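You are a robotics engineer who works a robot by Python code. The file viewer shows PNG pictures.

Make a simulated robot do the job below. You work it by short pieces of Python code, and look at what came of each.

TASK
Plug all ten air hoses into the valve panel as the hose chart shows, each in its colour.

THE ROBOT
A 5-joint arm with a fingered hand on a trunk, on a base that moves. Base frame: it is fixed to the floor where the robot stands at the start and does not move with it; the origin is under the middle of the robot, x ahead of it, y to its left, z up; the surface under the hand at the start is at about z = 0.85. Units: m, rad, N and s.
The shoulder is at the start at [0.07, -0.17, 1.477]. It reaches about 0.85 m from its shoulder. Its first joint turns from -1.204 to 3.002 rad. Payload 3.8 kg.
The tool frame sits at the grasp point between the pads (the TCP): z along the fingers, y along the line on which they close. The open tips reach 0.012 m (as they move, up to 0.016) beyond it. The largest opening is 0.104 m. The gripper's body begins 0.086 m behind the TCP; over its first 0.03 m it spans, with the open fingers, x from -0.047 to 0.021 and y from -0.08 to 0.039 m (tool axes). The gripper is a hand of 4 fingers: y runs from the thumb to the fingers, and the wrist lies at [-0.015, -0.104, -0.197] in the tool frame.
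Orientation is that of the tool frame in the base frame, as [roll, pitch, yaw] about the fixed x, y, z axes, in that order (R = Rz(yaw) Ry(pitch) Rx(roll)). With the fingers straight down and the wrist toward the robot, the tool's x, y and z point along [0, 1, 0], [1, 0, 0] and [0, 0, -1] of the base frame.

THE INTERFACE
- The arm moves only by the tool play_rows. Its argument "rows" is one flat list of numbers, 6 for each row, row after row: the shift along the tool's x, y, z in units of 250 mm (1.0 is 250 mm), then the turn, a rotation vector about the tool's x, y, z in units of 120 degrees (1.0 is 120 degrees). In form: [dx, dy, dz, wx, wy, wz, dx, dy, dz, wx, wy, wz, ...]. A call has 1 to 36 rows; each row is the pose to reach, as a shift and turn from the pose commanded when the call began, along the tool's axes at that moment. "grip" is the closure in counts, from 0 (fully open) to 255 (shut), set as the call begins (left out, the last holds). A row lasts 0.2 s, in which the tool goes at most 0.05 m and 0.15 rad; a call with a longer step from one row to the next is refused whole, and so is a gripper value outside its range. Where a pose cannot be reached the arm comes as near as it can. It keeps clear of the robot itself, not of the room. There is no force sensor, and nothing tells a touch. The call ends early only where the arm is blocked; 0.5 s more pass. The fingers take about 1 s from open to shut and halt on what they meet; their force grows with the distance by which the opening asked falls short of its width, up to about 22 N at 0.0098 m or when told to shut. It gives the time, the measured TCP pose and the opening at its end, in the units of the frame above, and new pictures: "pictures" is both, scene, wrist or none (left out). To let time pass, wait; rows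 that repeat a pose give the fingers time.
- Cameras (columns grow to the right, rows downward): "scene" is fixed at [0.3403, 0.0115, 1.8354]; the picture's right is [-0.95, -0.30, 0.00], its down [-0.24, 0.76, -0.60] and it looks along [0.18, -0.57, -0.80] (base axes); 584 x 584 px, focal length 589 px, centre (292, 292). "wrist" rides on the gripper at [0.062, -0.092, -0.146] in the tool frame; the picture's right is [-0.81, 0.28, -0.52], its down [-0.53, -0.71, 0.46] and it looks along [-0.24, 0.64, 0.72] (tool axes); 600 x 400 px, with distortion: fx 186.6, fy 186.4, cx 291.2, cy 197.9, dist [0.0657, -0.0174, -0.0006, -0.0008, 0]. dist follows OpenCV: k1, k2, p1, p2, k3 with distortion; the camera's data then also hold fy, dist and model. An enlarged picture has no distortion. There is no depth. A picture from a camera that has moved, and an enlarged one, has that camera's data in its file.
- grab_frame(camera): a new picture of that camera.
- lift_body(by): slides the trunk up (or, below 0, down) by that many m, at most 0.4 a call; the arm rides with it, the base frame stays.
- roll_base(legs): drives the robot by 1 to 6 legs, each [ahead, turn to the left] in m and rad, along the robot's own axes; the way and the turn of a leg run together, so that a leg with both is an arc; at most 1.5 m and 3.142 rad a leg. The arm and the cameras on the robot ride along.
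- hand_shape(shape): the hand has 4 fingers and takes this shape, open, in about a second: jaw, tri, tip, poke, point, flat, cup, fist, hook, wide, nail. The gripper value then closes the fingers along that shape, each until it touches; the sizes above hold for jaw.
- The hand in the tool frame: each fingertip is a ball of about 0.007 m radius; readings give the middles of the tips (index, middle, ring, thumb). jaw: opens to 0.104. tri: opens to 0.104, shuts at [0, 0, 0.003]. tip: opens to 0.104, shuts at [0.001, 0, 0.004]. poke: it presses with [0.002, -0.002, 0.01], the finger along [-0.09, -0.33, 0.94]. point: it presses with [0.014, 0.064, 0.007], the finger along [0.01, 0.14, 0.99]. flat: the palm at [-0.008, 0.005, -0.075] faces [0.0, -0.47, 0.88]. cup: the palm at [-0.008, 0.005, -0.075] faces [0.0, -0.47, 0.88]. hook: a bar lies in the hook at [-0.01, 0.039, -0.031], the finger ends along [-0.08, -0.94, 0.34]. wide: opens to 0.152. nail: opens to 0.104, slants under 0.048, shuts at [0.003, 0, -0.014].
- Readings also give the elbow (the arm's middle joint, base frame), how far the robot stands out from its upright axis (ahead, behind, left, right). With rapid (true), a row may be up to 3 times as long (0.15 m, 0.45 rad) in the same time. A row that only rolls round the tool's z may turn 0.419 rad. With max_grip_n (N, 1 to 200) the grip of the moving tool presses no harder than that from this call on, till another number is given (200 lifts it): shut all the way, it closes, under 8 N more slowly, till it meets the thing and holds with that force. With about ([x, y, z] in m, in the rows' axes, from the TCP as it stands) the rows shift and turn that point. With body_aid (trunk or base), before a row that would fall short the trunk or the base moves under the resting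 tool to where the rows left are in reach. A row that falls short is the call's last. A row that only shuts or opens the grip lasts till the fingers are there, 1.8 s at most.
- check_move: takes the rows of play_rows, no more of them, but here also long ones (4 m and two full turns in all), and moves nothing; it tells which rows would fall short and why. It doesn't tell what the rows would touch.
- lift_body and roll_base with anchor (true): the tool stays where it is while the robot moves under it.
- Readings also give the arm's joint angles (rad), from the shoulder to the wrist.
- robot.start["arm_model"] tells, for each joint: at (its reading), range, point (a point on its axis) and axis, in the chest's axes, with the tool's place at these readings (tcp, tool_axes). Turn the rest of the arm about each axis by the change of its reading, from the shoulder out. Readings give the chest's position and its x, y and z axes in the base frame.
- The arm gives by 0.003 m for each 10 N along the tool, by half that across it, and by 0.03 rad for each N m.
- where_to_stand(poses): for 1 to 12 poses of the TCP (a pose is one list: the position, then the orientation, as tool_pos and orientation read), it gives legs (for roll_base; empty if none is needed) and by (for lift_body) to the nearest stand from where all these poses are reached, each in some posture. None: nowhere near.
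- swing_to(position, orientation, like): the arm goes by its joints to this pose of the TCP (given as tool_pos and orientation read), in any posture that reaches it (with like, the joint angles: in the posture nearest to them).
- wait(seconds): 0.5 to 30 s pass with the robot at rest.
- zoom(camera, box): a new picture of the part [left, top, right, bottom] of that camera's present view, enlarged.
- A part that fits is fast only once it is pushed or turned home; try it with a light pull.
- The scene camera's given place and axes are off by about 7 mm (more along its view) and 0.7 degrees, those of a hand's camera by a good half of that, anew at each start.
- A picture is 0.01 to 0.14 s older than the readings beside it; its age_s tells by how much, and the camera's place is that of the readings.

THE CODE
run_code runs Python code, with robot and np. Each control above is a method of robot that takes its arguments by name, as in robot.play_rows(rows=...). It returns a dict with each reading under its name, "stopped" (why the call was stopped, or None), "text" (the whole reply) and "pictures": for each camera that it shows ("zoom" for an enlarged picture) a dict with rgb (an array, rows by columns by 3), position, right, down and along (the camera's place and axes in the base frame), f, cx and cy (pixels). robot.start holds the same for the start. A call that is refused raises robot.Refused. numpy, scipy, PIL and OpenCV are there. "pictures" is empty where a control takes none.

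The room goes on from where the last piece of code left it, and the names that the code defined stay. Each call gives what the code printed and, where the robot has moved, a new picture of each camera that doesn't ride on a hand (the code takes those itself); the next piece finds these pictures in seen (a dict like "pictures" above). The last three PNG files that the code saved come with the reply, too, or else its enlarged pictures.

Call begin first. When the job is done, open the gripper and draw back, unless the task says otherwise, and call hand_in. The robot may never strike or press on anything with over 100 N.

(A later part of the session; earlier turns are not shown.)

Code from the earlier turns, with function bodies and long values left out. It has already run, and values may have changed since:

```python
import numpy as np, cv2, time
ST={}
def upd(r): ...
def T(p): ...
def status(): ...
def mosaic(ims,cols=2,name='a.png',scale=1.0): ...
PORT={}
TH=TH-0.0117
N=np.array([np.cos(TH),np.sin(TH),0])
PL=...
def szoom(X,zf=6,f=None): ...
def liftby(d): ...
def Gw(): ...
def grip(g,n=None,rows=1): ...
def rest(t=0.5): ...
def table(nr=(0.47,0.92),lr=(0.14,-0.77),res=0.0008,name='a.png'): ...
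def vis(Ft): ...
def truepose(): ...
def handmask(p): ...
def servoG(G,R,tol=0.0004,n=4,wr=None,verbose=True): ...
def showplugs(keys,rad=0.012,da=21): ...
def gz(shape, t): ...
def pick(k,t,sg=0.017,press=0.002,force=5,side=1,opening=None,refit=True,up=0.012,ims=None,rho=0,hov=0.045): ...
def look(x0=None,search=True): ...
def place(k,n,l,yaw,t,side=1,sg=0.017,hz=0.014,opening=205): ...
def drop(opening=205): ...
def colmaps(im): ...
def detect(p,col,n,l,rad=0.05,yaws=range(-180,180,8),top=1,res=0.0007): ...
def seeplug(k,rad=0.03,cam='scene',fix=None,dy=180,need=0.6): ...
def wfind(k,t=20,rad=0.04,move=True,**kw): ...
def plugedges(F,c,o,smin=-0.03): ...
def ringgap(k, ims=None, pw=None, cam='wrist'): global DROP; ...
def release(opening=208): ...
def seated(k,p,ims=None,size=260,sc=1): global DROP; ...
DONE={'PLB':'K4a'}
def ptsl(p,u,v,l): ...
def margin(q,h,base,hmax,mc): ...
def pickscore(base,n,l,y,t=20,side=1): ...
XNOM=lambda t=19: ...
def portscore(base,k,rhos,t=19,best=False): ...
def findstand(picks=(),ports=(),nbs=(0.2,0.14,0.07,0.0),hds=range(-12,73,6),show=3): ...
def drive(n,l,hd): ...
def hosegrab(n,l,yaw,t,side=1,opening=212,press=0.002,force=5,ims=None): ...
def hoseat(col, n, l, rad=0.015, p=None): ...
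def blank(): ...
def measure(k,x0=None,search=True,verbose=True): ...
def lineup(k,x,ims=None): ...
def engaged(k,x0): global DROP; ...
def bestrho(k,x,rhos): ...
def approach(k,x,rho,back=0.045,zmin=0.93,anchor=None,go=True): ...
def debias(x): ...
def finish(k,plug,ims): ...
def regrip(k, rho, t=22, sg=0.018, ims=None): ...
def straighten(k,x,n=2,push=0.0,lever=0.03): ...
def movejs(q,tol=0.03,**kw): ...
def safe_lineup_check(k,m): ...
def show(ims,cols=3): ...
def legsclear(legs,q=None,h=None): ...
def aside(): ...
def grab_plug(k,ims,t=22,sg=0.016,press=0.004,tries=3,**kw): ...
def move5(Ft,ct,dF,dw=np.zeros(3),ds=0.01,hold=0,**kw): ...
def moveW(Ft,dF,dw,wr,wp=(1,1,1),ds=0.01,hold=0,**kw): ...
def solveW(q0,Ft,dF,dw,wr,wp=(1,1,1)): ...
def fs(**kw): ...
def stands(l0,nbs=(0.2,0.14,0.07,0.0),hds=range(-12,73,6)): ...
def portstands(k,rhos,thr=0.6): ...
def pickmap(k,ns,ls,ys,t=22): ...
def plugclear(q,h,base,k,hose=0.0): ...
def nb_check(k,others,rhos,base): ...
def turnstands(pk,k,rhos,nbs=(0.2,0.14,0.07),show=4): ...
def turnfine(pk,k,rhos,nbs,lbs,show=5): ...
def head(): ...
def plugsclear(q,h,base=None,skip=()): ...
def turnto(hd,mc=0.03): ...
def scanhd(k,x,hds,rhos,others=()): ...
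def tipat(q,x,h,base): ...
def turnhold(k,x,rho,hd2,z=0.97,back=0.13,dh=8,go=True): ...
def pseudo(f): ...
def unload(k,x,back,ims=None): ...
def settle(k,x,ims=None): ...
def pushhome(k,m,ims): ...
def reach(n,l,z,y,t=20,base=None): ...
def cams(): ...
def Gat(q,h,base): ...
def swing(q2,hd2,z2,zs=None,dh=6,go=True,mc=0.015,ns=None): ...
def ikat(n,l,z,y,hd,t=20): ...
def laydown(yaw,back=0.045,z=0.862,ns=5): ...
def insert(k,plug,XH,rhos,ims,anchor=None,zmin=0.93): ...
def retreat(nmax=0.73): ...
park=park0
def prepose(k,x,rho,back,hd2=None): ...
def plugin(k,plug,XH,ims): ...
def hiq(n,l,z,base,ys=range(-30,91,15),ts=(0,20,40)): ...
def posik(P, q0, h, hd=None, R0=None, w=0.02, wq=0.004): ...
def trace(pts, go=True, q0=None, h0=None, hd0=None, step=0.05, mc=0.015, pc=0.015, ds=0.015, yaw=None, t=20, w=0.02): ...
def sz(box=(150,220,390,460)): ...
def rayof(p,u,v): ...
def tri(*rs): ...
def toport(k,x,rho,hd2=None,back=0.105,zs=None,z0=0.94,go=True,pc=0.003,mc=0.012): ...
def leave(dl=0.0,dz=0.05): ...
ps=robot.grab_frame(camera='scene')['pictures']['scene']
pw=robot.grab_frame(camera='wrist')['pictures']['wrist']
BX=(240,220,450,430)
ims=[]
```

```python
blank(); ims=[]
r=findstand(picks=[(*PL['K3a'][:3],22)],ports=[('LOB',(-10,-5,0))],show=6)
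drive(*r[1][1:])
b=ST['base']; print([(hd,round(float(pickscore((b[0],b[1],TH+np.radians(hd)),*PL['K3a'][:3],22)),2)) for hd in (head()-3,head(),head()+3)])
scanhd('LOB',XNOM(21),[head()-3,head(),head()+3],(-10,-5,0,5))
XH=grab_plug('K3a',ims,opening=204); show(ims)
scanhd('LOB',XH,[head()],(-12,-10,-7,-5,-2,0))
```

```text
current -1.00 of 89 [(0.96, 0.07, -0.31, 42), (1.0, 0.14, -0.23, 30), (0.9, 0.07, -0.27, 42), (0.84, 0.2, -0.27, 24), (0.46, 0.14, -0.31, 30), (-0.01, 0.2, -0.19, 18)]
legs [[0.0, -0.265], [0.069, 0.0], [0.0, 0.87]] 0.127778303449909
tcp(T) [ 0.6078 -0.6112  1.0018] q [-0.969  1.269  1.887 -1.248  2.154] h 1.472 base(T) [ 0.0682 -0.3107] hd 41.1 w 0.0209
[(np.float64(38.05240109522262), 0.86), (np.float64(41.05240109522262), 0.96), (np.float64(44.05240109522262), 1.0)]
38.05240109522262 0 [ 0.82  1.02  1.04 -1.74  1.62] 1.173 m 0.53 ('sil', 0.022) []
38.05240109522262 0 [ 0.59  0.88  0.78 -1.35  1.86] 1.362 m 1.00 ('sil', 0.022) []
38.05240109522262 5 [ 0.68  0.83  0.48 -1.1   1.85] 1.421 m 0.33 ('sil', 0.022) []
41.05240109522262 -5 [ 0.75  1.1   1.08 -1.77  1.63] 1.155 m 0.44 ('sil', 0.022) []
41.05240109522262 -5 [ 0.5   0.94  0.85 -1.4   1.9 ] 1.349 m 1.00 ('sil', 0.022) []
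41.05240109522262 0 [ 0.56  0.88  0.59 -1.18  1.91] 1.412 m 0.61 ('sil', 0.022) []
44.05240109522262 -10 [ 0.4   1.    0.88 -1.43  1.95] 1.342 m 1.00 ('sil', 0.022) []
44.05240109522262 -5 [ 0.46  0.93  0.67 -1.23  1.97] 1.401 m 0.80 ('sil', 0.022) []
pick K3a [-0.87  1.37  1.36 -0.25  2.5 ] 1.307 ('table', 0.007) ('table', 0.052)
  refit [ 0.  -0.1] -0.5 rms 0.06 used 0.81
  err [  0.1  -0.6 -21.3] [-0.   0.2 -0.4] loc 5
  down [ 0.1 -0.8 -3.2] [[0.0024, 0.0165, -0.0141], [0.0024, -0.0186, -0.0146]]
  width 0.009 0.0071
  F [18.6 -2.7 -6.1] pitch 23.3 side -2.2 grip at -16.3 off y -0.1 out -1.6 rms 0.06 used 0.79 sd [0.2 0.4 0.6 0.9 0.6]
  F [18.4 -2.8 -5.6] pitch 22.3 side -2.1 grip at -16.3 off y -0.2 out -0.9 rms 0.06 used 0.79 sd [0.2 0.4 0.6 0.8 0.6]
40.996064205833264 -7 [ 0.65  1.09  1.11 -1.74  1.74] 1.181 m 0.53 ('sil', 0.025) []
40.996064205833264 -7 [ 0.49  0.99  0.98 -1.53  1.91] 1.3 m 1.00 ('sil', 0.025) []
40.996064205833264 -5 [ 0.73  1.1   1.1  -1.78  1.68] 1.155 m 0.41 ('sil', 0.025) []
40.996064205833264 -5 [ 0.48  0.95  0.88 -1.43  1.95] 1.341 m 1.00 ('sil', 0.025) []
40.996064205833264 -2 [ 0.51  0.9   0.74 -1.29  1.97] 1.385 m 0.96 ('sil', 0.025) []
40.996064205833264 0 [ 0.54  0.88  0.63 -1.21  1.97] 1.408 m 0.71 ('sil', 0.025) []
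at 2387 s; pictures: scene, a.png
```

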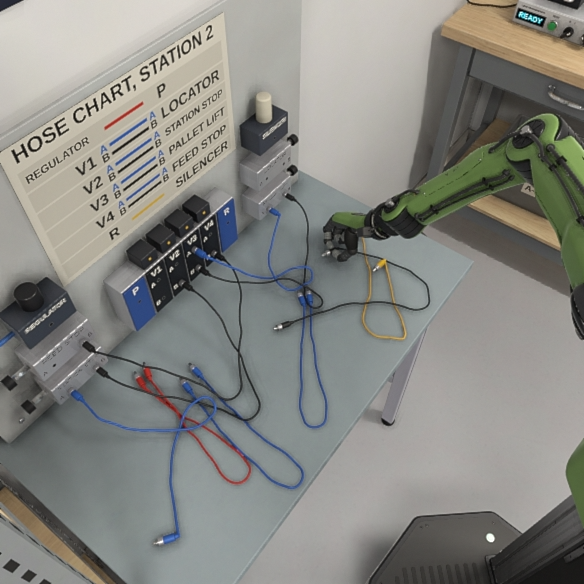

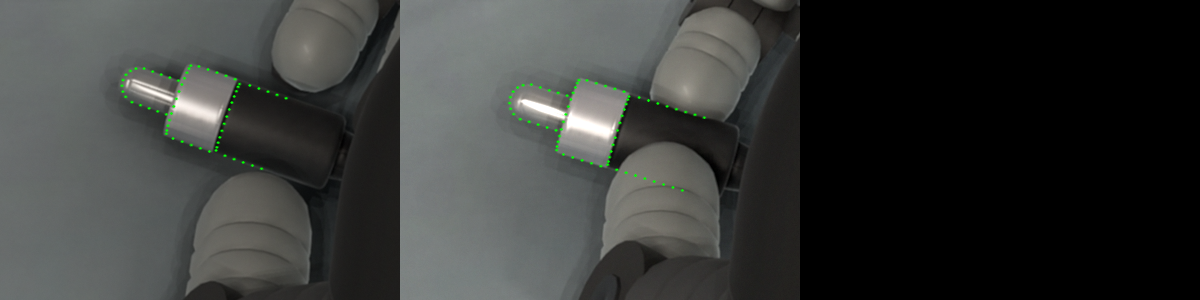

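```python
blank(); ims=[]
toport('LOB',XH,-5,z0=0.97,zs=1.0)
try: plugin('LOB','K3a',XH,ims)
finally: show(ims)
```

```text
toport LOB h 1.341 back 0.105 [ 0.21  0.99  1.19 -1.61  2.08]
  hd 41 h 1.446 clear 0.078 plugs 0.082 PLB G [ 0.74 -0.59  0.99] .. [ 0.77 -0.6   1.01]
  hd 41 h 1.425 clear 0.065 plugs 0.083 PLB G [ 0.77 -0.6   1.01] .. [ 0.79 -0.61  1.01]
  hd 41 h 1.405 clear 0.059 plugs 0.078 PLB G [ 0.79 -0.61  1.01] .. [ 0.8  -0.62  1.01]
  hd 41 h 1.386 clear 0.059 plugs 0.075 PLB G [ 0.8  -0.62  1.01] .. [ 0.8  -0.63  1.01]
  hd 41 h 1.369 clear 0.065 plugs 0.075 PLB G [ 0.8  -0.63  1.01] .. [ 0.8  -0.63  1.01]
  hd 41 h 1.355 clear 0.077 plugs 0.076 PLB G [ 0.8  -0.63  1.01] .. [ 0.78 -0.63  1.01]
  hd 41 h 1.341 clear 0.093 plugs 0.082 PLB G [ 0.78 -0.63  1.01] .. [ 0.76 -0.62  1.01]
tcp(T) [ 0.7658 -0.6211  1.003 ] q [-0.061  1.047  1.48  -1.799  2.236] h 1.342 base(T) [ 0.0686 -0.3102] hd 41.0 w 0.0053
 tip [-34.9  -0.7   1.2] yaw 1.1 pit 2.3 | t 19.8 s -2.9 at -17.2 y 0.5 out 0.1 rms 0.09 u 0.84 w 5.3 | loc 15
 tip [-16.    0.2  -0.1] yaw 0.8 pit 0.3 | t 19.3 s -3.3 at -17.2 y 1.0 out 0.5 rms 0.06 u 0.82 w 5.3 | loc 14
 tip [-8.8 -2.6 -0.4] yaw -5.1 pit -1.3 | t 21.5 s 1.9 at -17.2 y 0.8 out 0.2 rms 0.12 u 0.79 w 5.4 | loc 15
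 tip [-4.5 -1.  -0.1] yaw -2.2 pit -0.5 | t 21.4 s 1.6 at -17.2 y 0.9 out 0.2 rms 0.13 u 0.82 w 5.4 | loc 11
 clearance when home ('sil', 0.021)
 F [-5.7  0.3  0.1] yaw -1.9 pit -1.4 G [-20.7   1.9   0.8] | t 22.0 at -15.1 out 0.5 rms 0.08 u 0.74 w 4.5 | loc 8
 F [-3.9 -0.3  0.3] yaw 0.9 pit -3.5 G [-17.2   0.7   1.6] | t 24.0 at -13.4 out 0.6 rms 0.07 u 0.70 w 4.7 | loc 5
 F [0.6 0.1 0.5] yaw 1.2 pit 1.4 G [-13.    0.8   0.2] | t 19.1 at -13.6 out 0.1 rms 0.14 u 0.67 w 4.9 | loc 2
   (np.float64(-0.34), 31.8, array([ 0.6, -0. ]))
 cmd 18.0 slip 1.6
   unload (np.float64(-0.34), 31.8, array([ 0.4, -0. ]))
   unload (np.float64(-0.25), 31.5, array([0.3, 0.2]))
   unloaded (np.float64(-0.28), 31.9, array([-0.4,  0.9]))
LOB seated: gap -0.10 off [0.1 0. ] ang [-0.9 -0.1] rms 0.08 used 0.93 loc 15
at 2424 s; pictures: scene, a.png
```

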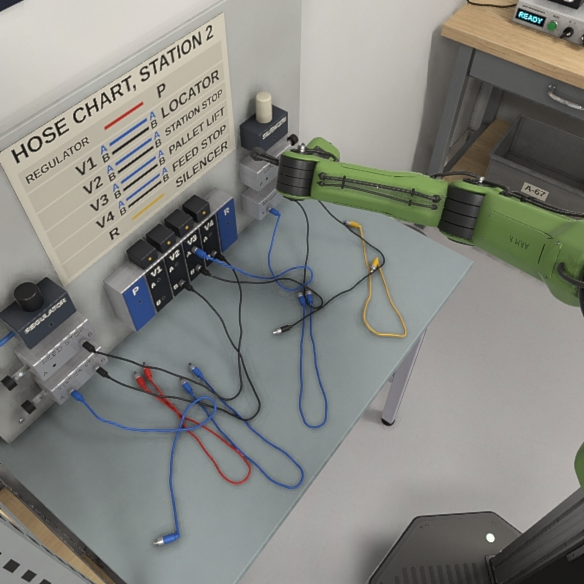

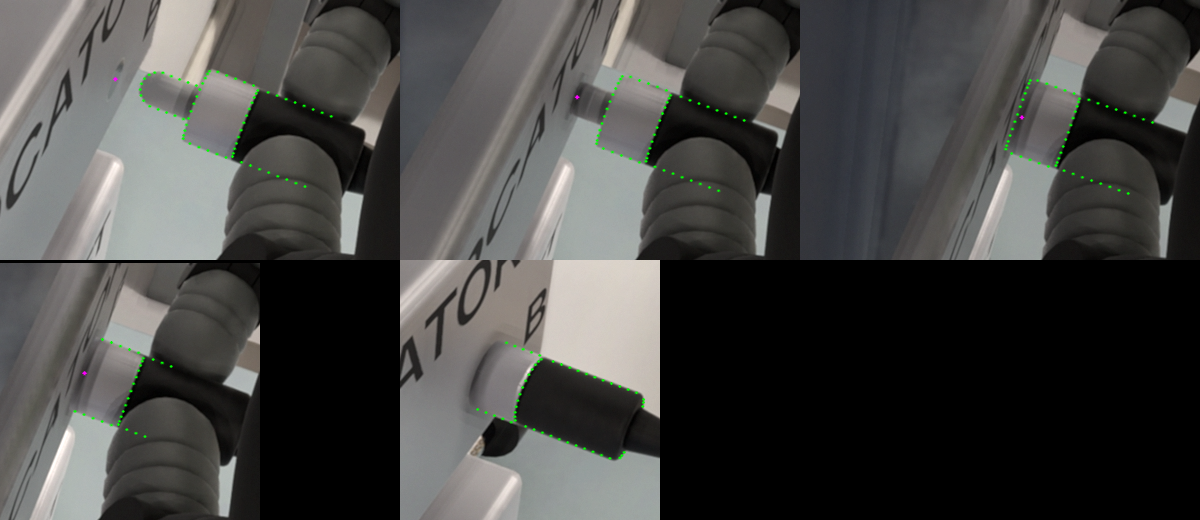

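```python
blank()
leave(); turnto(10); seeplug('K3b',0.04)
r=findstand(picks=[(*PL['K3b'][:3],22)],ports=[('V1B',(-10,-5,0))],show=6)
table()
```

```text
to [ 0.73 -0.61  1.08  1.39 41.  ] q [-0.28  1.14  1.7  -1.89  2.31] err 0.000 clear 0.051 cylR plugs 0.024 LOB yaw 15 tilt 37
tcp(T) [ 0.3744 -0.844   1.0056] q [-1.005  1.304  1.904 -1.253  2.204] h 1.472 base(T) [ 0.0681 -0.309 ] hd 10.0 w 0.0204
K3b scene (0.6985,-0.3739,60.2) det 1.94 rms 0.14 used 0.83
current -1.00 of 48 [(1.0, 0.14, 0.093, 30), (0.99, 0.2, 0.173, 18), (1.0, 0.2, 0.133, 24), (0.98, 0.07, 0.053, 42), (0.88, 0.2, 0.093, 24), (0.0, 0.14, 0.133, 24)]
at 2439 s; pictures: scene, a.png
```

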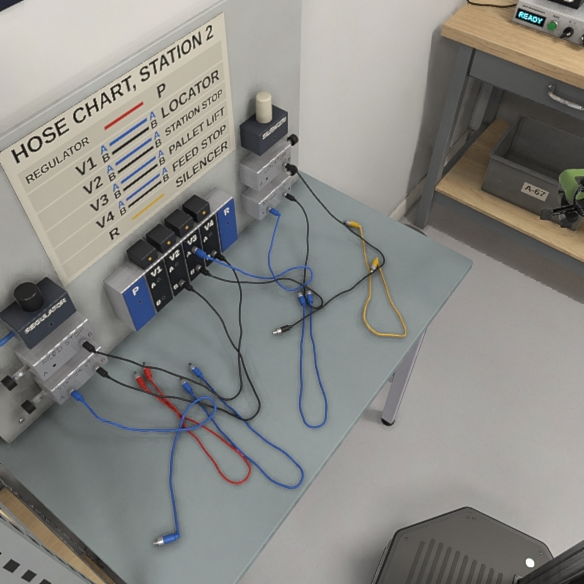

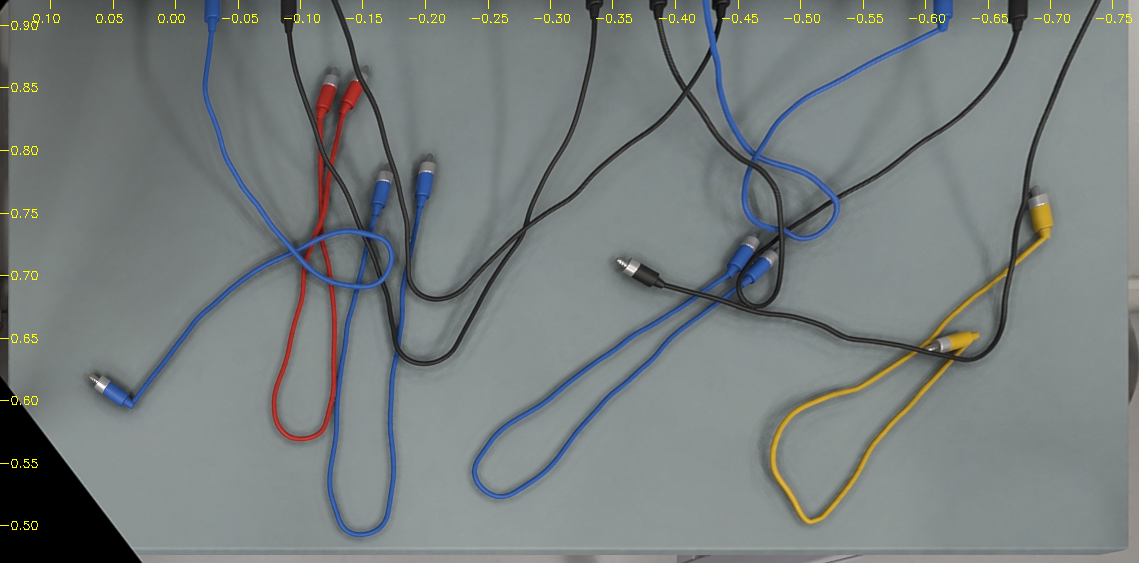

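```python
blank(); ims=[]
drive(0.14,0.09,31)
b=ST['base']; print([(round(hd),round(float(pickscore((b[0],b[1],TH+np.radians(hd)),*PL['K3b'][:3],22)),2)) for hd in (head()-3,head(),head()+3)])
XH=grab_plug('K3b',ims,opening=204); show(ims)
scanhd('V1B',XH,[head()-3,head(),head()+3,head()+6],(-10,-7,-5,-2,0),['V2B','V3A','FDB'])
```

```text
legs [[0.0, -0.523], [-0.299, 0.0], [0.0, 1.047], [0.461, 0.0], [0.0, -0.157]] 0.07051586571458632
tcp(T) [ 0.6136 -0.3028  1.0061] q [-1.004  1.304  1.904 -1.253  2.203] h 1.472 base(T) [0.1381 0.0863] hd 31.0 w 0.0204
[(28, 1.0), (31, 1.0), (34, 1.0)]
pick K3b [-0.74  1.14  1.03  0.11  2.17] 1.352 ('table', 0.007) ('table', 0.052)
  refit [-0.1 -0.2] -0.1 rms 0.07 used 0.83
  err [  1.6  -0.7 -21.6] [-0.  -0.1 -0.2] loc 7
  err [  1.1   1.1 -20.6] [-0.4  0.3  0.3] loc 8
  err [  0.4   0.9 -20.8] [-0.3  0.3  0.3] loc 9
  down [-0.   0.  -2.9] [[0.0029, 0.0164, -0.0133], [0.003, -0.0186, -0.0151]]
  width 0.0087 0.0072
  F [18.7 -2.8 -5.2] pitch 23.4 side -3.5 grip at -16.7 off y 0.2 out -0.9 rms 0.06 used 0.79 sd [0.2 0.4 0.6 0.8 0.6]
  F [18.5 -2.6 -5.3] pitch 22.7 side -3.0 grip at -16.5 off y 0.3 out -0.7 rms 0.06 used 0.79 sd [0.2 0.4 0.6 0.8 0.6]
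28.05439082465212 0 [ 0.46  0.81  1.23 -1.6   1.9 ] 1.267 m 0.99 ('isl', 0.025) [('V2B', -0.0062), ('V3A', 0.0334), ('FDB', 0.0724)]
31.05439082465212 -5 [ 0.39  0.89  1.29 -1.66  1.94] 1.248 m 0.81 ('isl', 0.025) [('V2B', -0.0038), ('V3A', 0.0335), ('FDB', 0.0593)]
31.05439082465212 -2 [ 0.36  0.83  1.15 -1.5   1.99] 1.311 m 1.00 ('isl', 0.025) [('V2B', -0.0053), ('V3A', 0.0334), ('FDB', 0.0675)]
31.05439082465212 0 [ 0.36  0.79  1.06 -1.4   2.01] 1.345 m 1.00 ('isl', 0.025) [('V2B', -0.0062), ('V3A', 0.0334), ('FDB', 0.0724)]
34.05439082465212 -10 [ 0.3   0.96  1.32 -1.68  1.99] 1.242 m 0.73 ('reg', 0.014) [('V2B', -0.0009), ('V3A', 0.0344), ('FDB', 0.0461)]
34.05439082465212 -7 [ 0.28  0.9   1.21 -1.55  2.04] 1.295 m 1.00 ('reg', 0.021) [('V2B', -0.0027), ('V3A', 0.0338), ('FDB', 0.0539)]
34.05439082465212 -5 [ 0.28  0.86  1.13 -1.47  2.06] 1.326 m 1.00 ('isl', 0.025) [('V2B', -0.0038), ('V3A', 0.0335), ('FDB', 0.0593)]
34.05439082465212 -2 [ 0.3   0.82  1.   -1.35  2.07] 1.367 m 1.00 ('isl', 0.025) [('V2B', -0.0054), ('V3A', 0.0334), ('FDB', 0.0675)]
34.05439082465212 0 [ 0.32  0.79  0.9  -1.26  2.08] 1.393 m 1.00 ('isl', 0.025) [('V2B', -0.0062), ('V3A', 0.0334), ('FDB', 0.0724)]
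37.05439082465212 -10 [ 0.19  0.93  1.17 -1.52  2.11] 1.313 m 1.00 ('reg', 0.014) [('V2B', -0.0009), ('V3A', 0.0344), ('FDB', 0.0461)]
37.05439082465212 -7 [ 0.21  0.88  1.07 -1.41  2.13] 1.35 m 1.00 ('reg', 0.021) [('V2B', -0.0027), ('V3A', 0.0338), ('FDB', 0.054)]
37.05439082465212 -5 [ 0.23  0.85  0.99 -1.33  2.13] 1.374 m 1.00 ('isl', 0.025) [('V2B', -0.0038), ('V3A', 0.0335), ('FDB', 0.0593)]
37.05439082465212 -2 [ 0.27  0.81  0.85 -1.21  2.13] 1.407 m 1.00 ('isl', 0.025) [('V2B', -0.0054), ('V3A', 0.0334), ('FDB', 0.0675)]
37.05439082465212 0 [ 0.31  0.79  0.75 -1.12  2.12] 1.427 m 0.88 ('isl', 0.025) [('V2B', -0.0062), ('V3A', 0.0334), ('FDB', 0.0724)]
at 2463 s; pictures: scene, a.png
```

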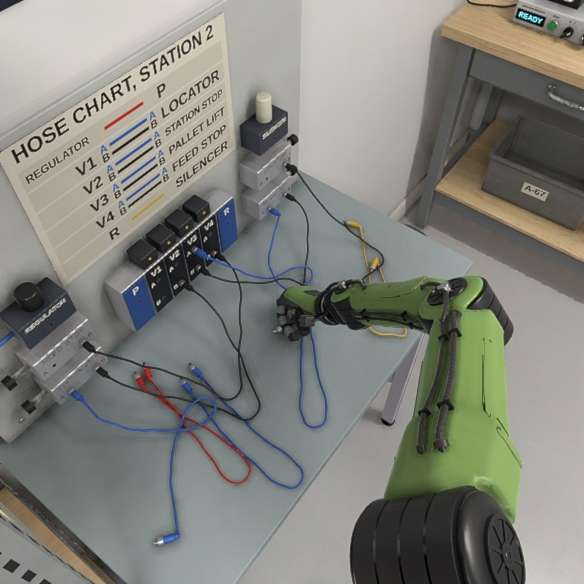

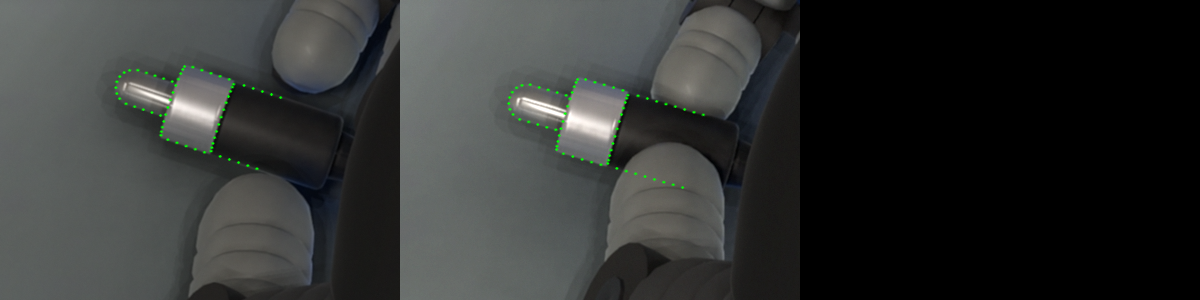

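```python
blank(); ims=[]
toport('V1B',XH,-7,hd2=35,z0=0.98,zs=1.0,pc=-0.004)
mosaic([sz((120,150,420,450)),cams()[1]])
```

```text
toport V1B h 1.315 back 0.105 [ 0.05  0.93  1.39 -1.64  2.19]
  hd 32 h 1.483 clear 0.117 plugs 0.077 V3A G [ 0.7  -0.37  0.99] .. [ 0.73 -0.36  0.99]
  hd 32 h 1.483 clear 0.099 plugs 0.055 V3A G [ 0.73 -0.36  0.99] .. [ 0.75 -0.35  0.99]
  hd 33 h 1.479 clear 0.087 plugs 0.040 V3A G [ 0.76 -0.35  0.99] .. [ 0.77 -0.34  1.  ]
  hd 33 h 1.464 clear 0.080 plugs 0.029 V3A G [ 0.77 -0.33  1.  ] .. [ 0.78 -0.32  1.  ]
  hd 34 h 1.445 clear 0.076 plugs 0.024 V3A G [ 0.79 -0.32  1.  ] .. [ 0.79 -0.31  1.  ]
  hd 34 h 1.423 clear 0.076 plugs 0.023 V3A G [ 0.79 -0.3   1.  ] .. [ 0.79 -0.29  1.  ]
  hd 35 h 1.399 clear 0.082 plugs 0.034 V3A G [ 0.79 -0.28  1.  ] .. [ 0.78 -0.27  1.  ]
  hd 35 h 1.315 clear 0.080 plugs 0.053 V3A G [ 0.78 -0.26  1.  ] .. [ 0.77 -0.25  0.94]
tcp(T) [ 0.7669 -0.2513  0.9309] q [-0.185  0.984  1.635 -1.778  2.335] h 1.315 base(T) [0.1379 0.0858] hd 35.0 w 0.0055
at 2488 s; pictures: scene, a.png
```

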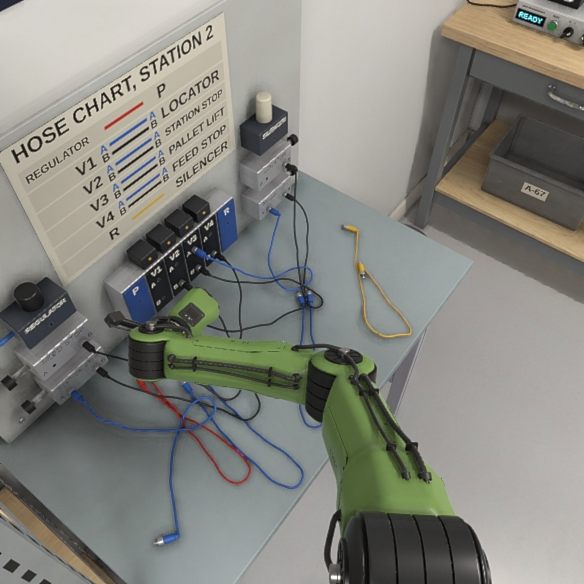

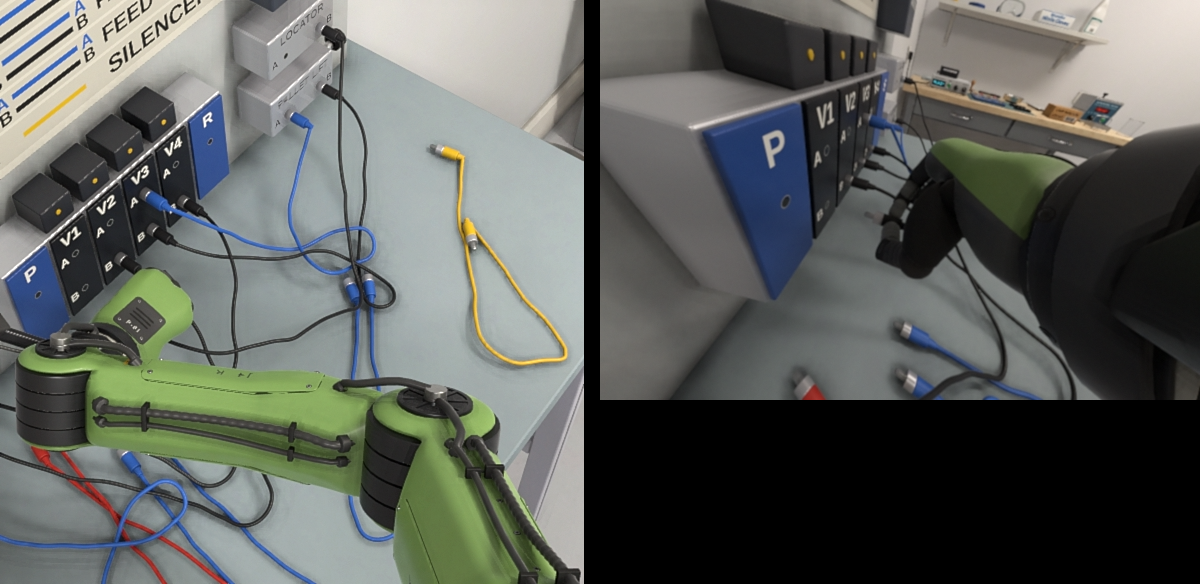

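```python
blank()
mosaic([sz((260,250,350,340)),sz((240,140,340,240))])
```

```text
at 2488 s; pictures: a.png
```

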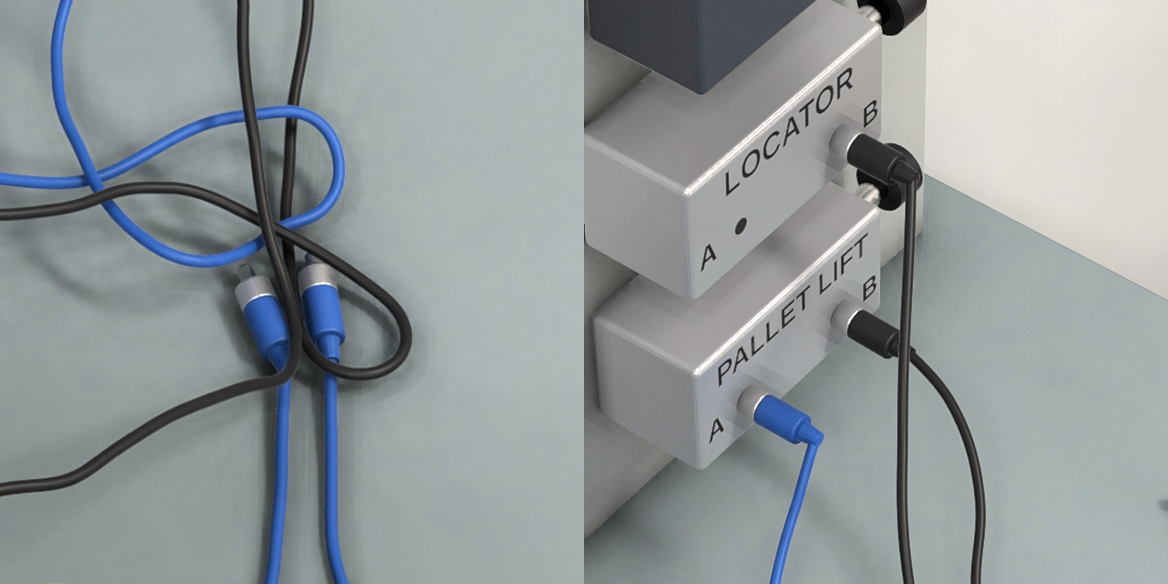

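```python
blank(); ims=[]
try: plugin('V1B','K3b',XH,ims)
finally: show(ims)
```

```text
tip [-35.2  -1.8   0.1] yaw -0.9 pit 2.1 | t 20.9 s -2.1 at -16.9 y 1.2 out 0.9 rms 0.11 u 0.70 w 5.5 | loc 18
 tip [-15.5  -0.3   0.1] yaw 0.4 pit 0.1 | t 20.7 s -2.3 at -16.9 y 1.1 out 0.9 rms 0.11 u 0.72 w 5.5 | loc 13
 tip [-9.3 -0.4 -0.2] yaw -0.1 pit 0.1 | t 20.8 s -2.1 at -16.9 y 1.2 out 1.0 rms 0.12 u 0.80 w 5.5 | loc 8
 tip [-4.3  0.6 -1. ] yaw 0.1 pit -0.6 | t 21.2 s -2.2 at -16.9 y 1.1 out 0.7 rms 0.13 u 0.82 w 5.5 | loc 7
 tip [-3.9  1.3  0.4] yaw 0.1 pit -0.6 | t 21.1 s -2.3 at -16.9 y 1.1 out 0.7 rms 0.12 u 0.83 w 5.5 | loc 7
 tip [-2.5 -0.7  0.7] yaw 0.2 pit -0.9 | t 21.4 s -2.4 at -16.9 y 1.2 out 0.6 rms 0.12 u 0.82 w 5.5 | loc 7
 clearance when home ('reg', 0.019)
 F [-5.4 -0.3  0.5] yaw -1.3 pit -3.2 G [-21.1   1.4   1.7] | t 24.1 at -15.8 out 0.5 rms 0.08 u 0.76 w 5.0 | loc 1
 F [-1.   0.5  0.3] yaw 0.7 pit -0.4 G [-16.    1.5   0.3] | t 21.2 at -15.0 out 0.0 rms 0.10 u 0.74 w 4.7 | loc 0
 F [ 1.  -0.5 -0.6] yaw -0.2 pit 0.0 G [-12.4   1.2  -0.2] | t 20.8 at -13.4 out 0.6 rms 0.07 u 0.73 w 5.0 | loc 0
   (np.float64(-1.06), 33.1, array([0.5, 0. ]))
 cmd 18.0 slip 1.5
   unload (np.float64(-1.06), 34.3, array([0.5, 0.1]))
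   unload (np.float64(-0.58), 31.4, array([ 0.5, -0.4]))
   unloaded (np.float64(0.28), 33.3, array([ 0.7, -0.5]))
V1B seated: gap -0.21 off [-0.   0.1] ang [-0.1 -0.1] rms 0.06 used 0.95 loc 13
at 2508 s; pictures: scene, a.png
```

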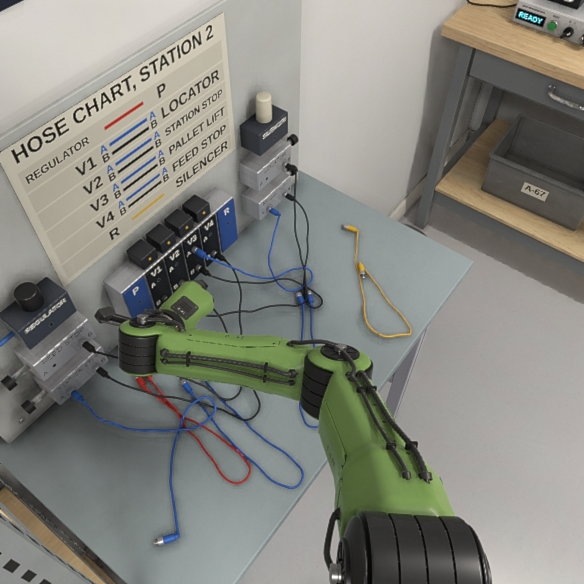

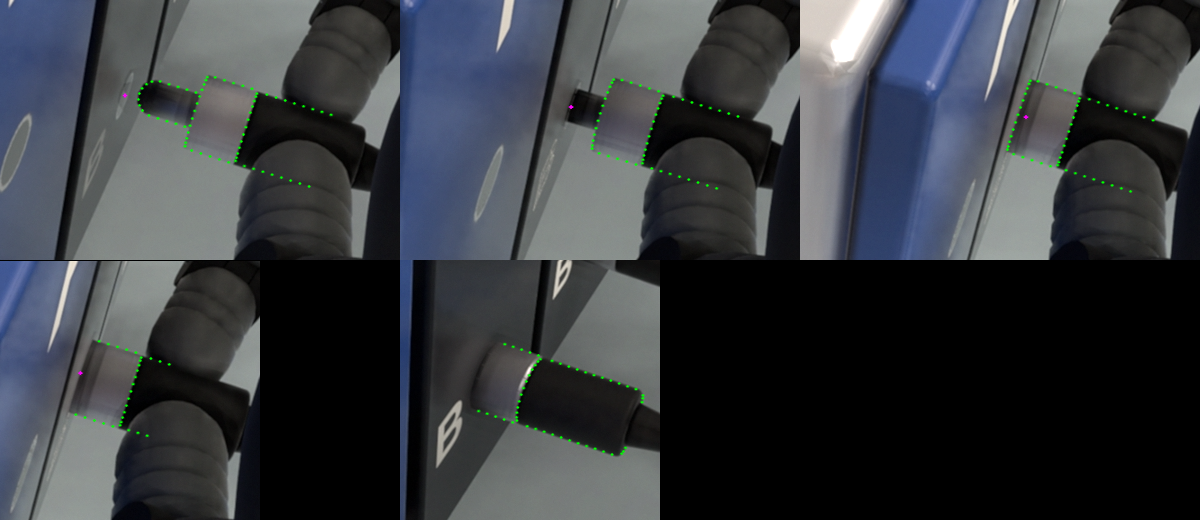

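```python
blank()
leave(); turnto(-5)
def checkall(ims=None):
    for k in DONE:
        try: print(k,seated(k,szoom(PORT[k]-0.012*N),ims))
        except Exception as e: print(k,repr(e))
checkall()
PL['B1a']=(0.61,0.05,55); seeplug('B1a',0.04)
o=turnfine((*PL['B1a'][:3],22),'V2A',(-10,-5,0),(0.2,0.14,0.07),np.arange(-0.12,0.4,0.06),8)
table()
```

```text
to [ 0.73 -0.24  1.01  1.36 35.  ] q [-0.35  1.07  1.83 -1.89  2.4 ] err 0.000 clear 0.036 reg plugs 0.026 V1B yaw 10 tilt 32
tcp(T) [ 0.3007 -0.51    1.0035] q [-0.97   1.272  1.883 -1.236  2.166] h 1.472 base(T) [0.1373 0.0866] hd -4.5 w 0.0192
PLB gap 0.16 off [ 0.2 -0.2] ang [-1.3  0.5] rms 0.10 used 0.83
V3B gap 0.43 off [-0.  0.] ang [-0.2 -0.8] rms 0.12 used 0.88
STB gap 0.46 off [ 0. -0.] ang [0.3 0.1] rms 0.06 used 0.93
V2B gap 0.24 off [ 0. -0.] ang [-0.7 -0.4] rms 0.12 used 0.97
V4B gap 0.07 off [ 0.1 -0.1] ang [-0.8 -0.6] rms 0.14 used 0.94
FDB gap 0.12 off [ 0.1 -0. ] ang [-0.3 -0.6] rms 0.08 used 0.95
STA gap 0.20 off [0.1 0. ] ang [-0.8 -0.1] rms 0.11 used 0.95
V3A gap 0.03 off [0. 0.] ang [-0.1  0.2] rms 0.20 used 0.92
PLA gap -0.09 off [ 0. -0.] ang [-0. -0.] rms 0.08 used 0.84
LOB gap 0.12 off [-0.   0.1] ang [-1.7  0.9] rms 0.16 used 0.81
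V1B gap 0.05 off [-0. -0.] ang [-0.2 -0.5] rms 0.12 used 0.93
B1a scene (0.6037,0.0481,54.6) det 2.09 rms 0.12 used 0.91
(np.float64(0.6037182064036822), np.float64(0.0481354314819592), np.float64(54.59933126600055), 22) V2A [(0.9, 0.07, 0.12, 39, 39), (0.9, 0.14, 0.24, 21, 24), (0.9, 0.2, 0.3, 9, 18), (0.9, 0.07, 0.06, 51, 42), (0.9, 0.07, 0.0, 57, 45), (0.9, 0.07, -0.06, 69, 51), (0.9, 0.07, -0.12, 75, 54), (0.62, 0.2, 0.24, 0, 12)]
at 2522 s; pictures: scene, a.png
```

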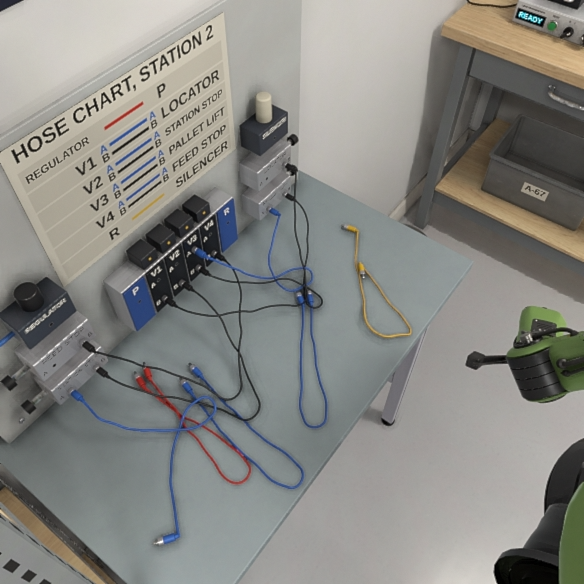

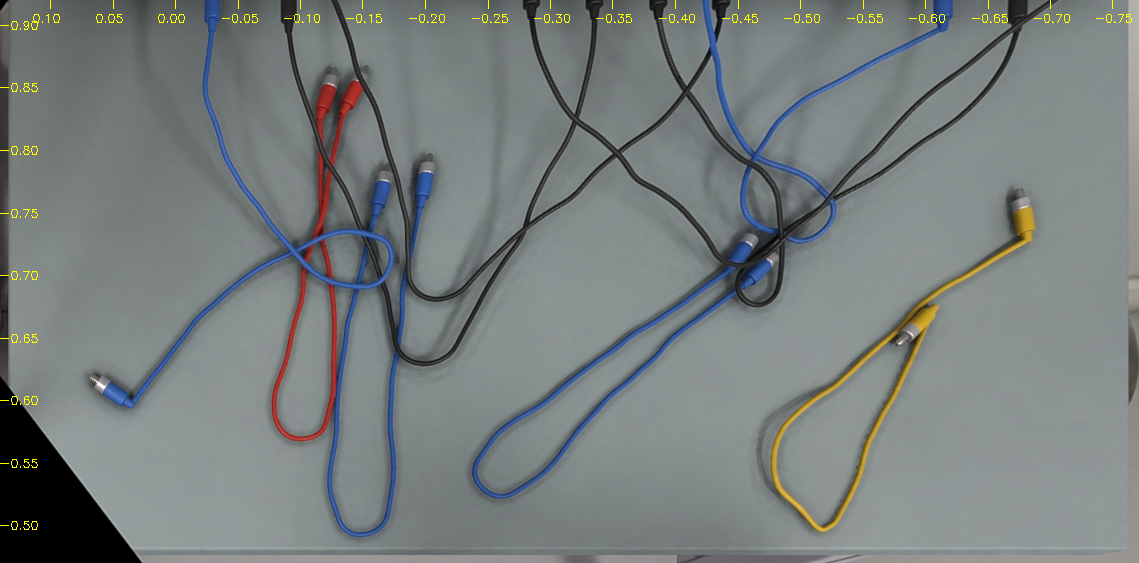

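```python
blank(); ims=[]
drive(0.07,0.115,39)
b=ST['base']; print([(round(hd),round(float(pickscore((b[0],b[1],TH+np.radians(hd)),*PL['B1a'][:3],22)),2)) for hd in (head()-3,head(),head()+3)])
XH=grab_plug('B1a',ims,opening=204); show(ims)
scanhd('V2A',XH,[head()-6,head()-3,head(),head()+3],(-10,-7,-5,-2,0),['V3A','FDB'])
```

```text
legs [[0.0, 0.079], [-0.101, 0.0], [0.0, 0.698], [0.044, 0.0], [0.0, -0.017]] 0.13715114694074634
tcp(T) [ 0.6019 -0.1998  1.0029] q [-0.972  1.274  1.885 -1.236  2.168] h 1.473 base(T) [0.0714 0.1157] hd 39.3 w 0.0192
[(36, 0.96), (39, 1.0), (42, 1.0)]
pick B1a [-0.45  0.82  2.21 -1.39  1.94] 1.262 ('table', 0.007) ('rack', 0.029)
  refit [-0.5 -0. ] 0.5 rms 0.06 used 0.86
  err [  0.8   1.3 -20.6] [0.1 0.1 0.6] loc 3
  err [ -0.9   1.2 -20.2] [-0.1  0.4  0.1] loc 3
  err [  0.5  -1.3 -20.4] [-0.3  0.2  0.1] loc 3
  down [ 1.7 -1.8 -2.7] [[0.0039, 0.0182, -0.0135], [0.0032, -0.0168, -0.0148]]
  width 0.0102 0.0078
  F [17.5 -1.9 -5.8] pitch 24.1 side -2.6 grip at -15.3 off y 0.8 out -1.2 rms 0.07 used 0.77 sd [0.2 0.4 0.6 1.  0.7]
  F [17.3 -2.3 -5. ] pitch 24.1 side -2.1 grip at -15.5 off y 0.3 out -0.3 rms 0.07 used 0.76 sd [0.2 0.4 0.6 1.  0.7]
33.28513332094818 -2 [ 0.79  1.02  0.84 -1.44  1.64] 1.205 m 1.00 ('sol', 0.031) [('V3A', -0.0051), ('FDB', 0.133)]
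33.28513332094818 -2 [ 0.72  0.98  0.76 -1.33  1.71] 1.26 m 1.00 ('sol', 0.031) [('V3A', -0.0051), ('FDB', 0.133)]
33.28513332094818 0 [ 0.88  1.03  0.84 -1.5   1.57] 1.17 m 0.84 ('sol', 0.031) [('V3A', -0.006), ('FDB', 0.1384)]
33.28513332094818 0 [ 0.72  0.94  0.63 -1.21  1.73] 1.303 m 0.71 ('sol', 0.031) [('V3A', -0.006), ('FDB', 0.1384)]
36.28513332094818 -7 [ 0.74  1.11  0.92 -1.52  1.62] 1.16 m 0.67 ('sol', 0.031) [('V3A', -0.0024), ('FDB', 0.118)]
36.28513332094818 -7 [ 0.58  1.03  0.79 -1.31  1.79] 1.272 m 1.00 ('sol', 0.031) [('V3A', -0.0024), ('FDB', 0.118)]
36.28513332094818 -5 [ 0.81  1.12  0.9  -1.54  1.58] 1.141 m 0.35 ('sol', 0.031) [('V3A', -0.0035), ('FDB', 0.124)]
36.28513332094818 -5 [ 0.6   1.    0.69 -1.22  1.8 ] 1.304 m 0.85 ('sol', 0.031) [('V3A', -0.0036), ('FDB', 0.124)]
36.28513332094818 -2 [ 0.65  0.96  0.54 -1.11  1.8 ] 1.335 m 0.49 ('sol', 0.031) [('V3A', -0.0051), ('FDB', 0.1331)]
36.28513332094818 0 [ 0.7   0.95  0.45 -1.04  1.78] 1.348 m 0.24 ('sol', 0.031) [('V3A', -0.006), ('FDB', 0.1384)]
39.28513332094818 -10 [ 0.47  1.05  0.72 -1.23  1.88] 1.304 m 0.94 ('sol', 0.031) [('V3A', -0.0006), ('FDB', 0.109)]
39.28513332094818 -7 [ 0.52  1.01  0.6  -1.13  1.87] 1.334 m 0.63 ('sol', 0.031) [('V3A', -0.0024), ('FDB', 0.118)]
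39.28513332094818 -5 [ 0.57  1.    0.51 -1.06  1.86] 1.348 m 0.41 ('sol', 0.031) [('V3A', -0.0036), ('FDB', 0.124)]
42.28513332094818 -10 [ 0.44  1.04  0.56 -1.09  1.94] 1.345 m 0.53 ('sol', 0.031) [('V3A', -0.0006), ('FDB', 0.109)]
42.28513332094818 -7 [ 0.52  1.02  0.44 -1.    1.91] 1.362 m 0.22 ('sol', 0.031) [('V3A', -0.0024), ('FDB', 0.118)]
at 2542 s; pictures: scene, a.png
```

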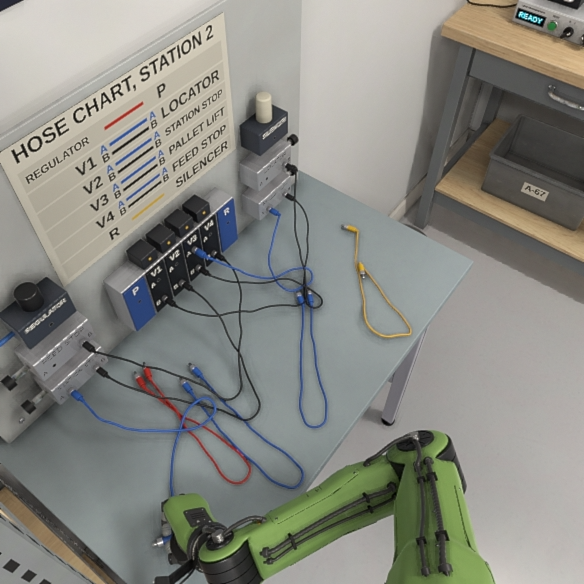

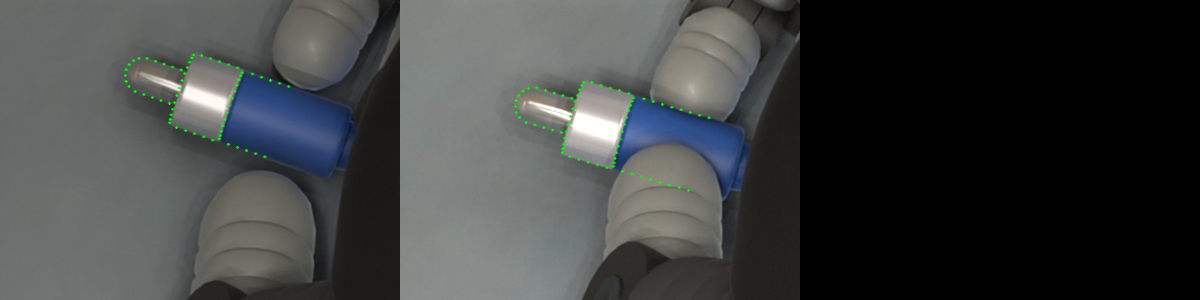

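```python
blank(); ims=[]
trace([(0.59,0.02,0.96,1.37,None),(0.57,-0.12,0.99,1.40,37),(0.62,-0.27,1.01,1.42,36)],mc=0.002,ds=0.018,w=0.01)
upd(robot.roll_base(legs=[[0.04,0]])); status()
XH,im=look(XH); scanhd('V2A',XH,[head()-3,head(),head()+3],(-10,-7,-5,-2),['V3A'])
mosaic([sz((60,250,360,550)),cams()[1]])
```

```text
to [ 0.59  0.02  0.96  1.37 39.29] q [-0.57  0.92  2.24 -1.4   2.05] err 0.000 clear 0.029 rack plugs 0.184 STA yaw 54 tilt 19
  to [ 0.57 -0.12  0.99  1.4  37.  ] q [-0.89  1.25  2.2  -1.52  2.43] err 0.000 clear 0.051 rack plugs 0.203 FDB yaw 46 tilt 15
  to [ 0.62 -0.27  1.01  1.42 36.  ] q [-1.03  1.39  1.84 -1.43  2.6 ] err 0.000 clear 0.134 table plugs 0.190 V3A yaw 39 tilt 28
tcp(T) [ 0.6595 -0.2469  1.0006] q [-1.037  1.395  1.834 -1.422  2.604] h 1.419 base(T) [0.1035 0.14  ] hd 36.7 w 0.0053
  F [18.2 -2.3 -5.4] pitch 20.6 side -2.5 grip at -16.3 off y 0.4 out -0.1 rms 0.07 used 0.77 sd [0.2 0.4 0.6 0.7 0.5]
33.69190432619092 -10 [ 0.71  1.13  1.04 -1.63  1.56] 1.138 m 0.31 ('sol', 0.027) [('V3A', -0.0002)]
33.69190432619092 -10 [ 0.49  1.02  0.88 -1.37  1.79] 1.29 m 1.00 ('sol', 0.027) [('V3A', -0.0002)]
33.69190432619092 -7 [ 0.51  0.97  0.75 -1.25  1.81] 1.333 m 1.00 ('sol', 0.027) [('V3A', -0.002)]
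33.69190432619092 -5 [ 0.54  0.95  0.66 -1.18  1.8 ] 1.355 m 0.76 ('sol', 0.027) [('V3A', -0.0032)]
33.69190432619092 -2 [ 0.61  0.92  0.5  -1.07  1.78] 1.379 m 0.38 ('sol', 0.027) [('V3A', -0.0048)]
36.69190432619092 -10 [ 0.42  1.    0.71 -1.2   1.88] 1.35 m 0.91 ('sol', 0.027) [('V3A', -0.0002)]
36.69190432619092 -7 [ 0.48  0.97  0.58 -1.1   1.86] 1.375 m 0.58 ('sol', 0.027) [('V3A', -0.002)]
36.69190432619092 -5 [ 0.53  0.95  0.49 -1.04  1.84] 1.387 m 0.34 ('sol', 0.027) [('V3A', -0.0032)]
39.69190432619092 -10 [ 0.4   1.    0.55 -1.07  1.93] 1.383 m 0.51 ('sol', 0.027) [('V3A', -0.0002)]
at 2567 s; pictures: scene, a.png
```

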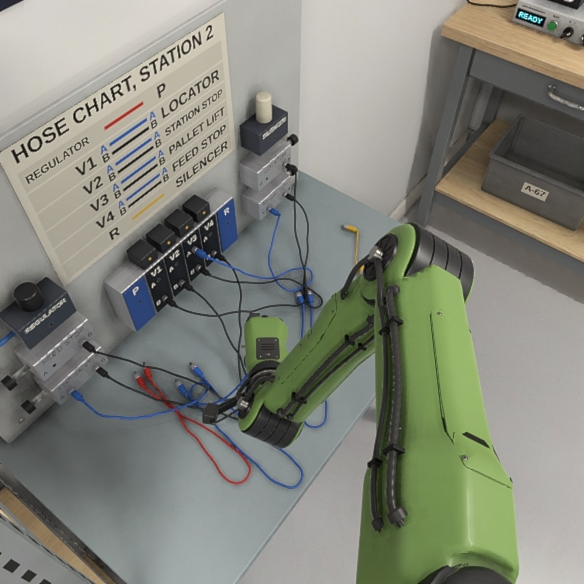

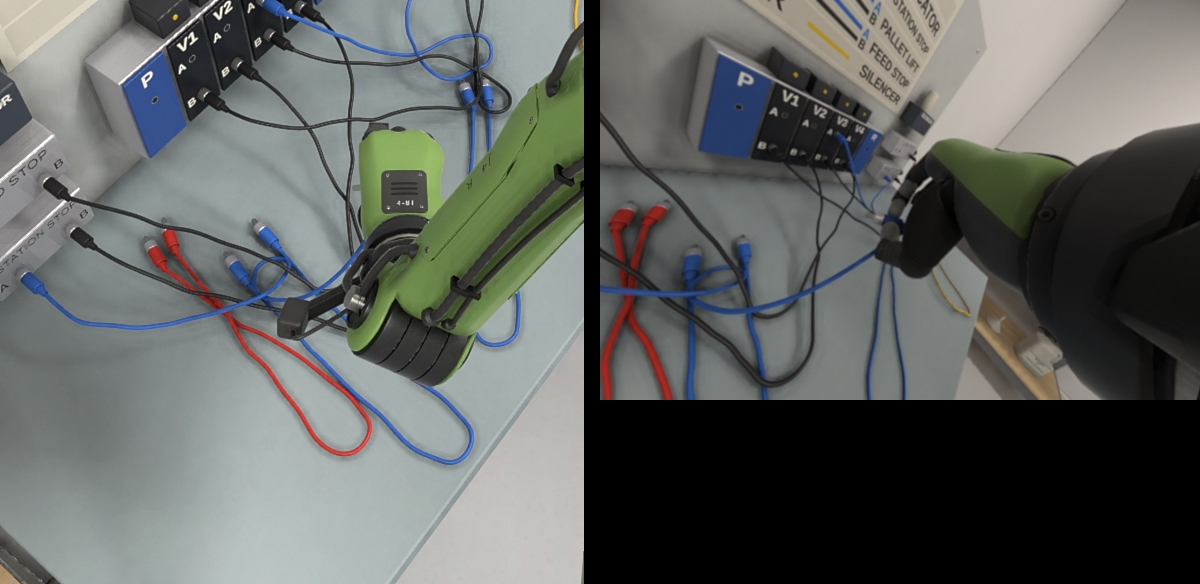

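```python
blank(); ims=[]
scanhd('V2A',XH,[31,32],(-9,-8,-7,-6),['V3A'])
toport('V2A',XH,-7,hd2=32,zs=1.0,pc=-0.004)
try: plugin('V2A','B1a',XH,ims)
finally: show(ims)
```

```text
31 -6 [ 0.72  1.04  0.99 -1.57  1.59] 1.184 m 1.00 ('sol', 0.027) [('V3A', -0.0026)]
31 -6 [ 0.6   0.98  0.88 -1.4   1.71] 1.274 m 1.00 ('sol', 0.027) [('V3A', -0.0026)]
32 -9 [ 0.62  1.05  0.99 -1.52  1.66] 1.213 m 1.00 ('sol', 0.027) [('V3A', -0.0008)]
32 -9 [ 0.6   1.04  0.98 -1.51  1.68] 1.222 m 1.00 ('sol', 0.027) [('V3A', -0.0008)]
32 -8 [ 0.69  1.07  1.01 -1.58  1.59] 1.175 m 0.91 ('sol', 0.027) [('V3A', -0.0014)]
32 -8 [ 0.56  1.    0.91 -1.41  1.73] 1.268 m 1.00 ('sol', 0.027) [('V3A', -0.0014)]
32 -7 [ 0.74  1.08  1.01 -1.61  1.56] 1.159 m 0.66 ('sol', 0.027) [('V3A', -0.002)]
32 -7 [ 0.55  0.98  0.86 -1.36  1.75] 1.291 m 1.00 ('sol', 0.027) [('V3A', -0.002)]
32 -6 [ 0.78  1.08  1.   -1.62  1.54] 1.149 m 0.48 ('sol', 0.027) [('V3A', -0.0026)]
32 -6 [ 0.56  0.97  0.81 -1.31  1.76] 1.309 m 1.00 ('sol', 0.027) [('V3A', -0.0026)]
toport V2A h 1.291 back 0.105 [ 0.22  1.05  1.19 -1.52  1.93]
  hd 36 h 1.376 clear 0.128 plugs 0.121 V3A G [ 0.65 -0.25  1.01] .. [ 0.7  -0.26  1.  ]
  hd 34 h 1.343 clear 0.126 plugs 0.093 V3A G [ 0.69 -0.27  1.  ] .. [ 0.73 -0.27  1.  ]
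  hd 33 h 1.316 clear 0.124 plugs 0.075 V3A G [ 0.72 -0.28  1.  ] .. [ 0.75 -0.29  1.  ]
  hd 32 h 1.291 clear 0.101 plugs 0.063 V3A G [ 0.74 -0.3   1.  ] .. [ 0.76 -0.29  1.  ]
tcp(T) [ 0.7645 -0.3008  0.9897] q [-0.131  1.159  1.487 -1.698  2.161] h 1.291 base(T) [0.1044 0.141 ] hd 31.9 w 0.0053
 tip [-36.2  -0.5  -1.8] yaw 0.6 pit -0.5 | t 20.6 s -3.3 at -16.3 y 1.2 out 0.6 rms 0.09 u 0.85 w 5.3 | loc 15
 tip [-15.5   0.2   1.1] yaw -0.3 pit -0.1 | t 20.8 s -3.0 at -16.3 y 0.8 out 0.2 rms 0.09 u 0.84 w 5.3 | loc 12
 tip [-8.9 -0.7 -0.1] yaw -0.5 pit 0.0 | t 20.9 s -2.7 at -16.3 y 0.8 out 0.2 rms 0.11 u 0.86 w 5.3 | loc 8
 tip [-4.2  0.2  0.6] yaw 0.9 pit 1.5 | t 19.4 s -3.3 at -16.4 y 0.8 out 0.4 rms 0.11 u 0.81 w 5.3 | loc 5
 clearance when home ('sol', 0.023)
 F [-6.  -0.1 -0.5] yaw -1.2 pit 2.4 G [-20.5   1.2  -0.5] | t 18.8 at -14.5 out 0.7 rms 0.08 u 0.77 w 4.5 | loc 4
 F [-3.9 -0.7 -1. ] yaw 1.6 pit -0.3 G [-16.9  -0.1  -0.2] | t 20.9 at -13.0 out 0.9 rms 0.08 u 0.68 w 4.0 | loc 3
 F [-0.2 -0.4 -0.5] yaw 0.5 pit -1.8 G [-11.7   0.5   1.1] | t 22.6 at -11.5 out 1.3 rms 0.10 u 0.62 w 3.8 | loc 0
   (np.float64(0.17), 22.5, array([ 1.8, -1.2]))
 cmd 20.0 slip 2.8
   unload (np.float64(0.41), 21.6, array([ 1.8, -0.8]))
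   unload (np.float64(-0.27), 26.5, array([ 0.2, -2.7]))
   unloaded (np.float64(-0.28), 23.8, array([-0.1, -0.8]))
V2A seated: gap 0.01 off [ 0.1 -0. ] ang [-1.6 -0.2] rms 0.08 used 0.97 loc 15
at 2602 s; pictures: scene, a.png
```

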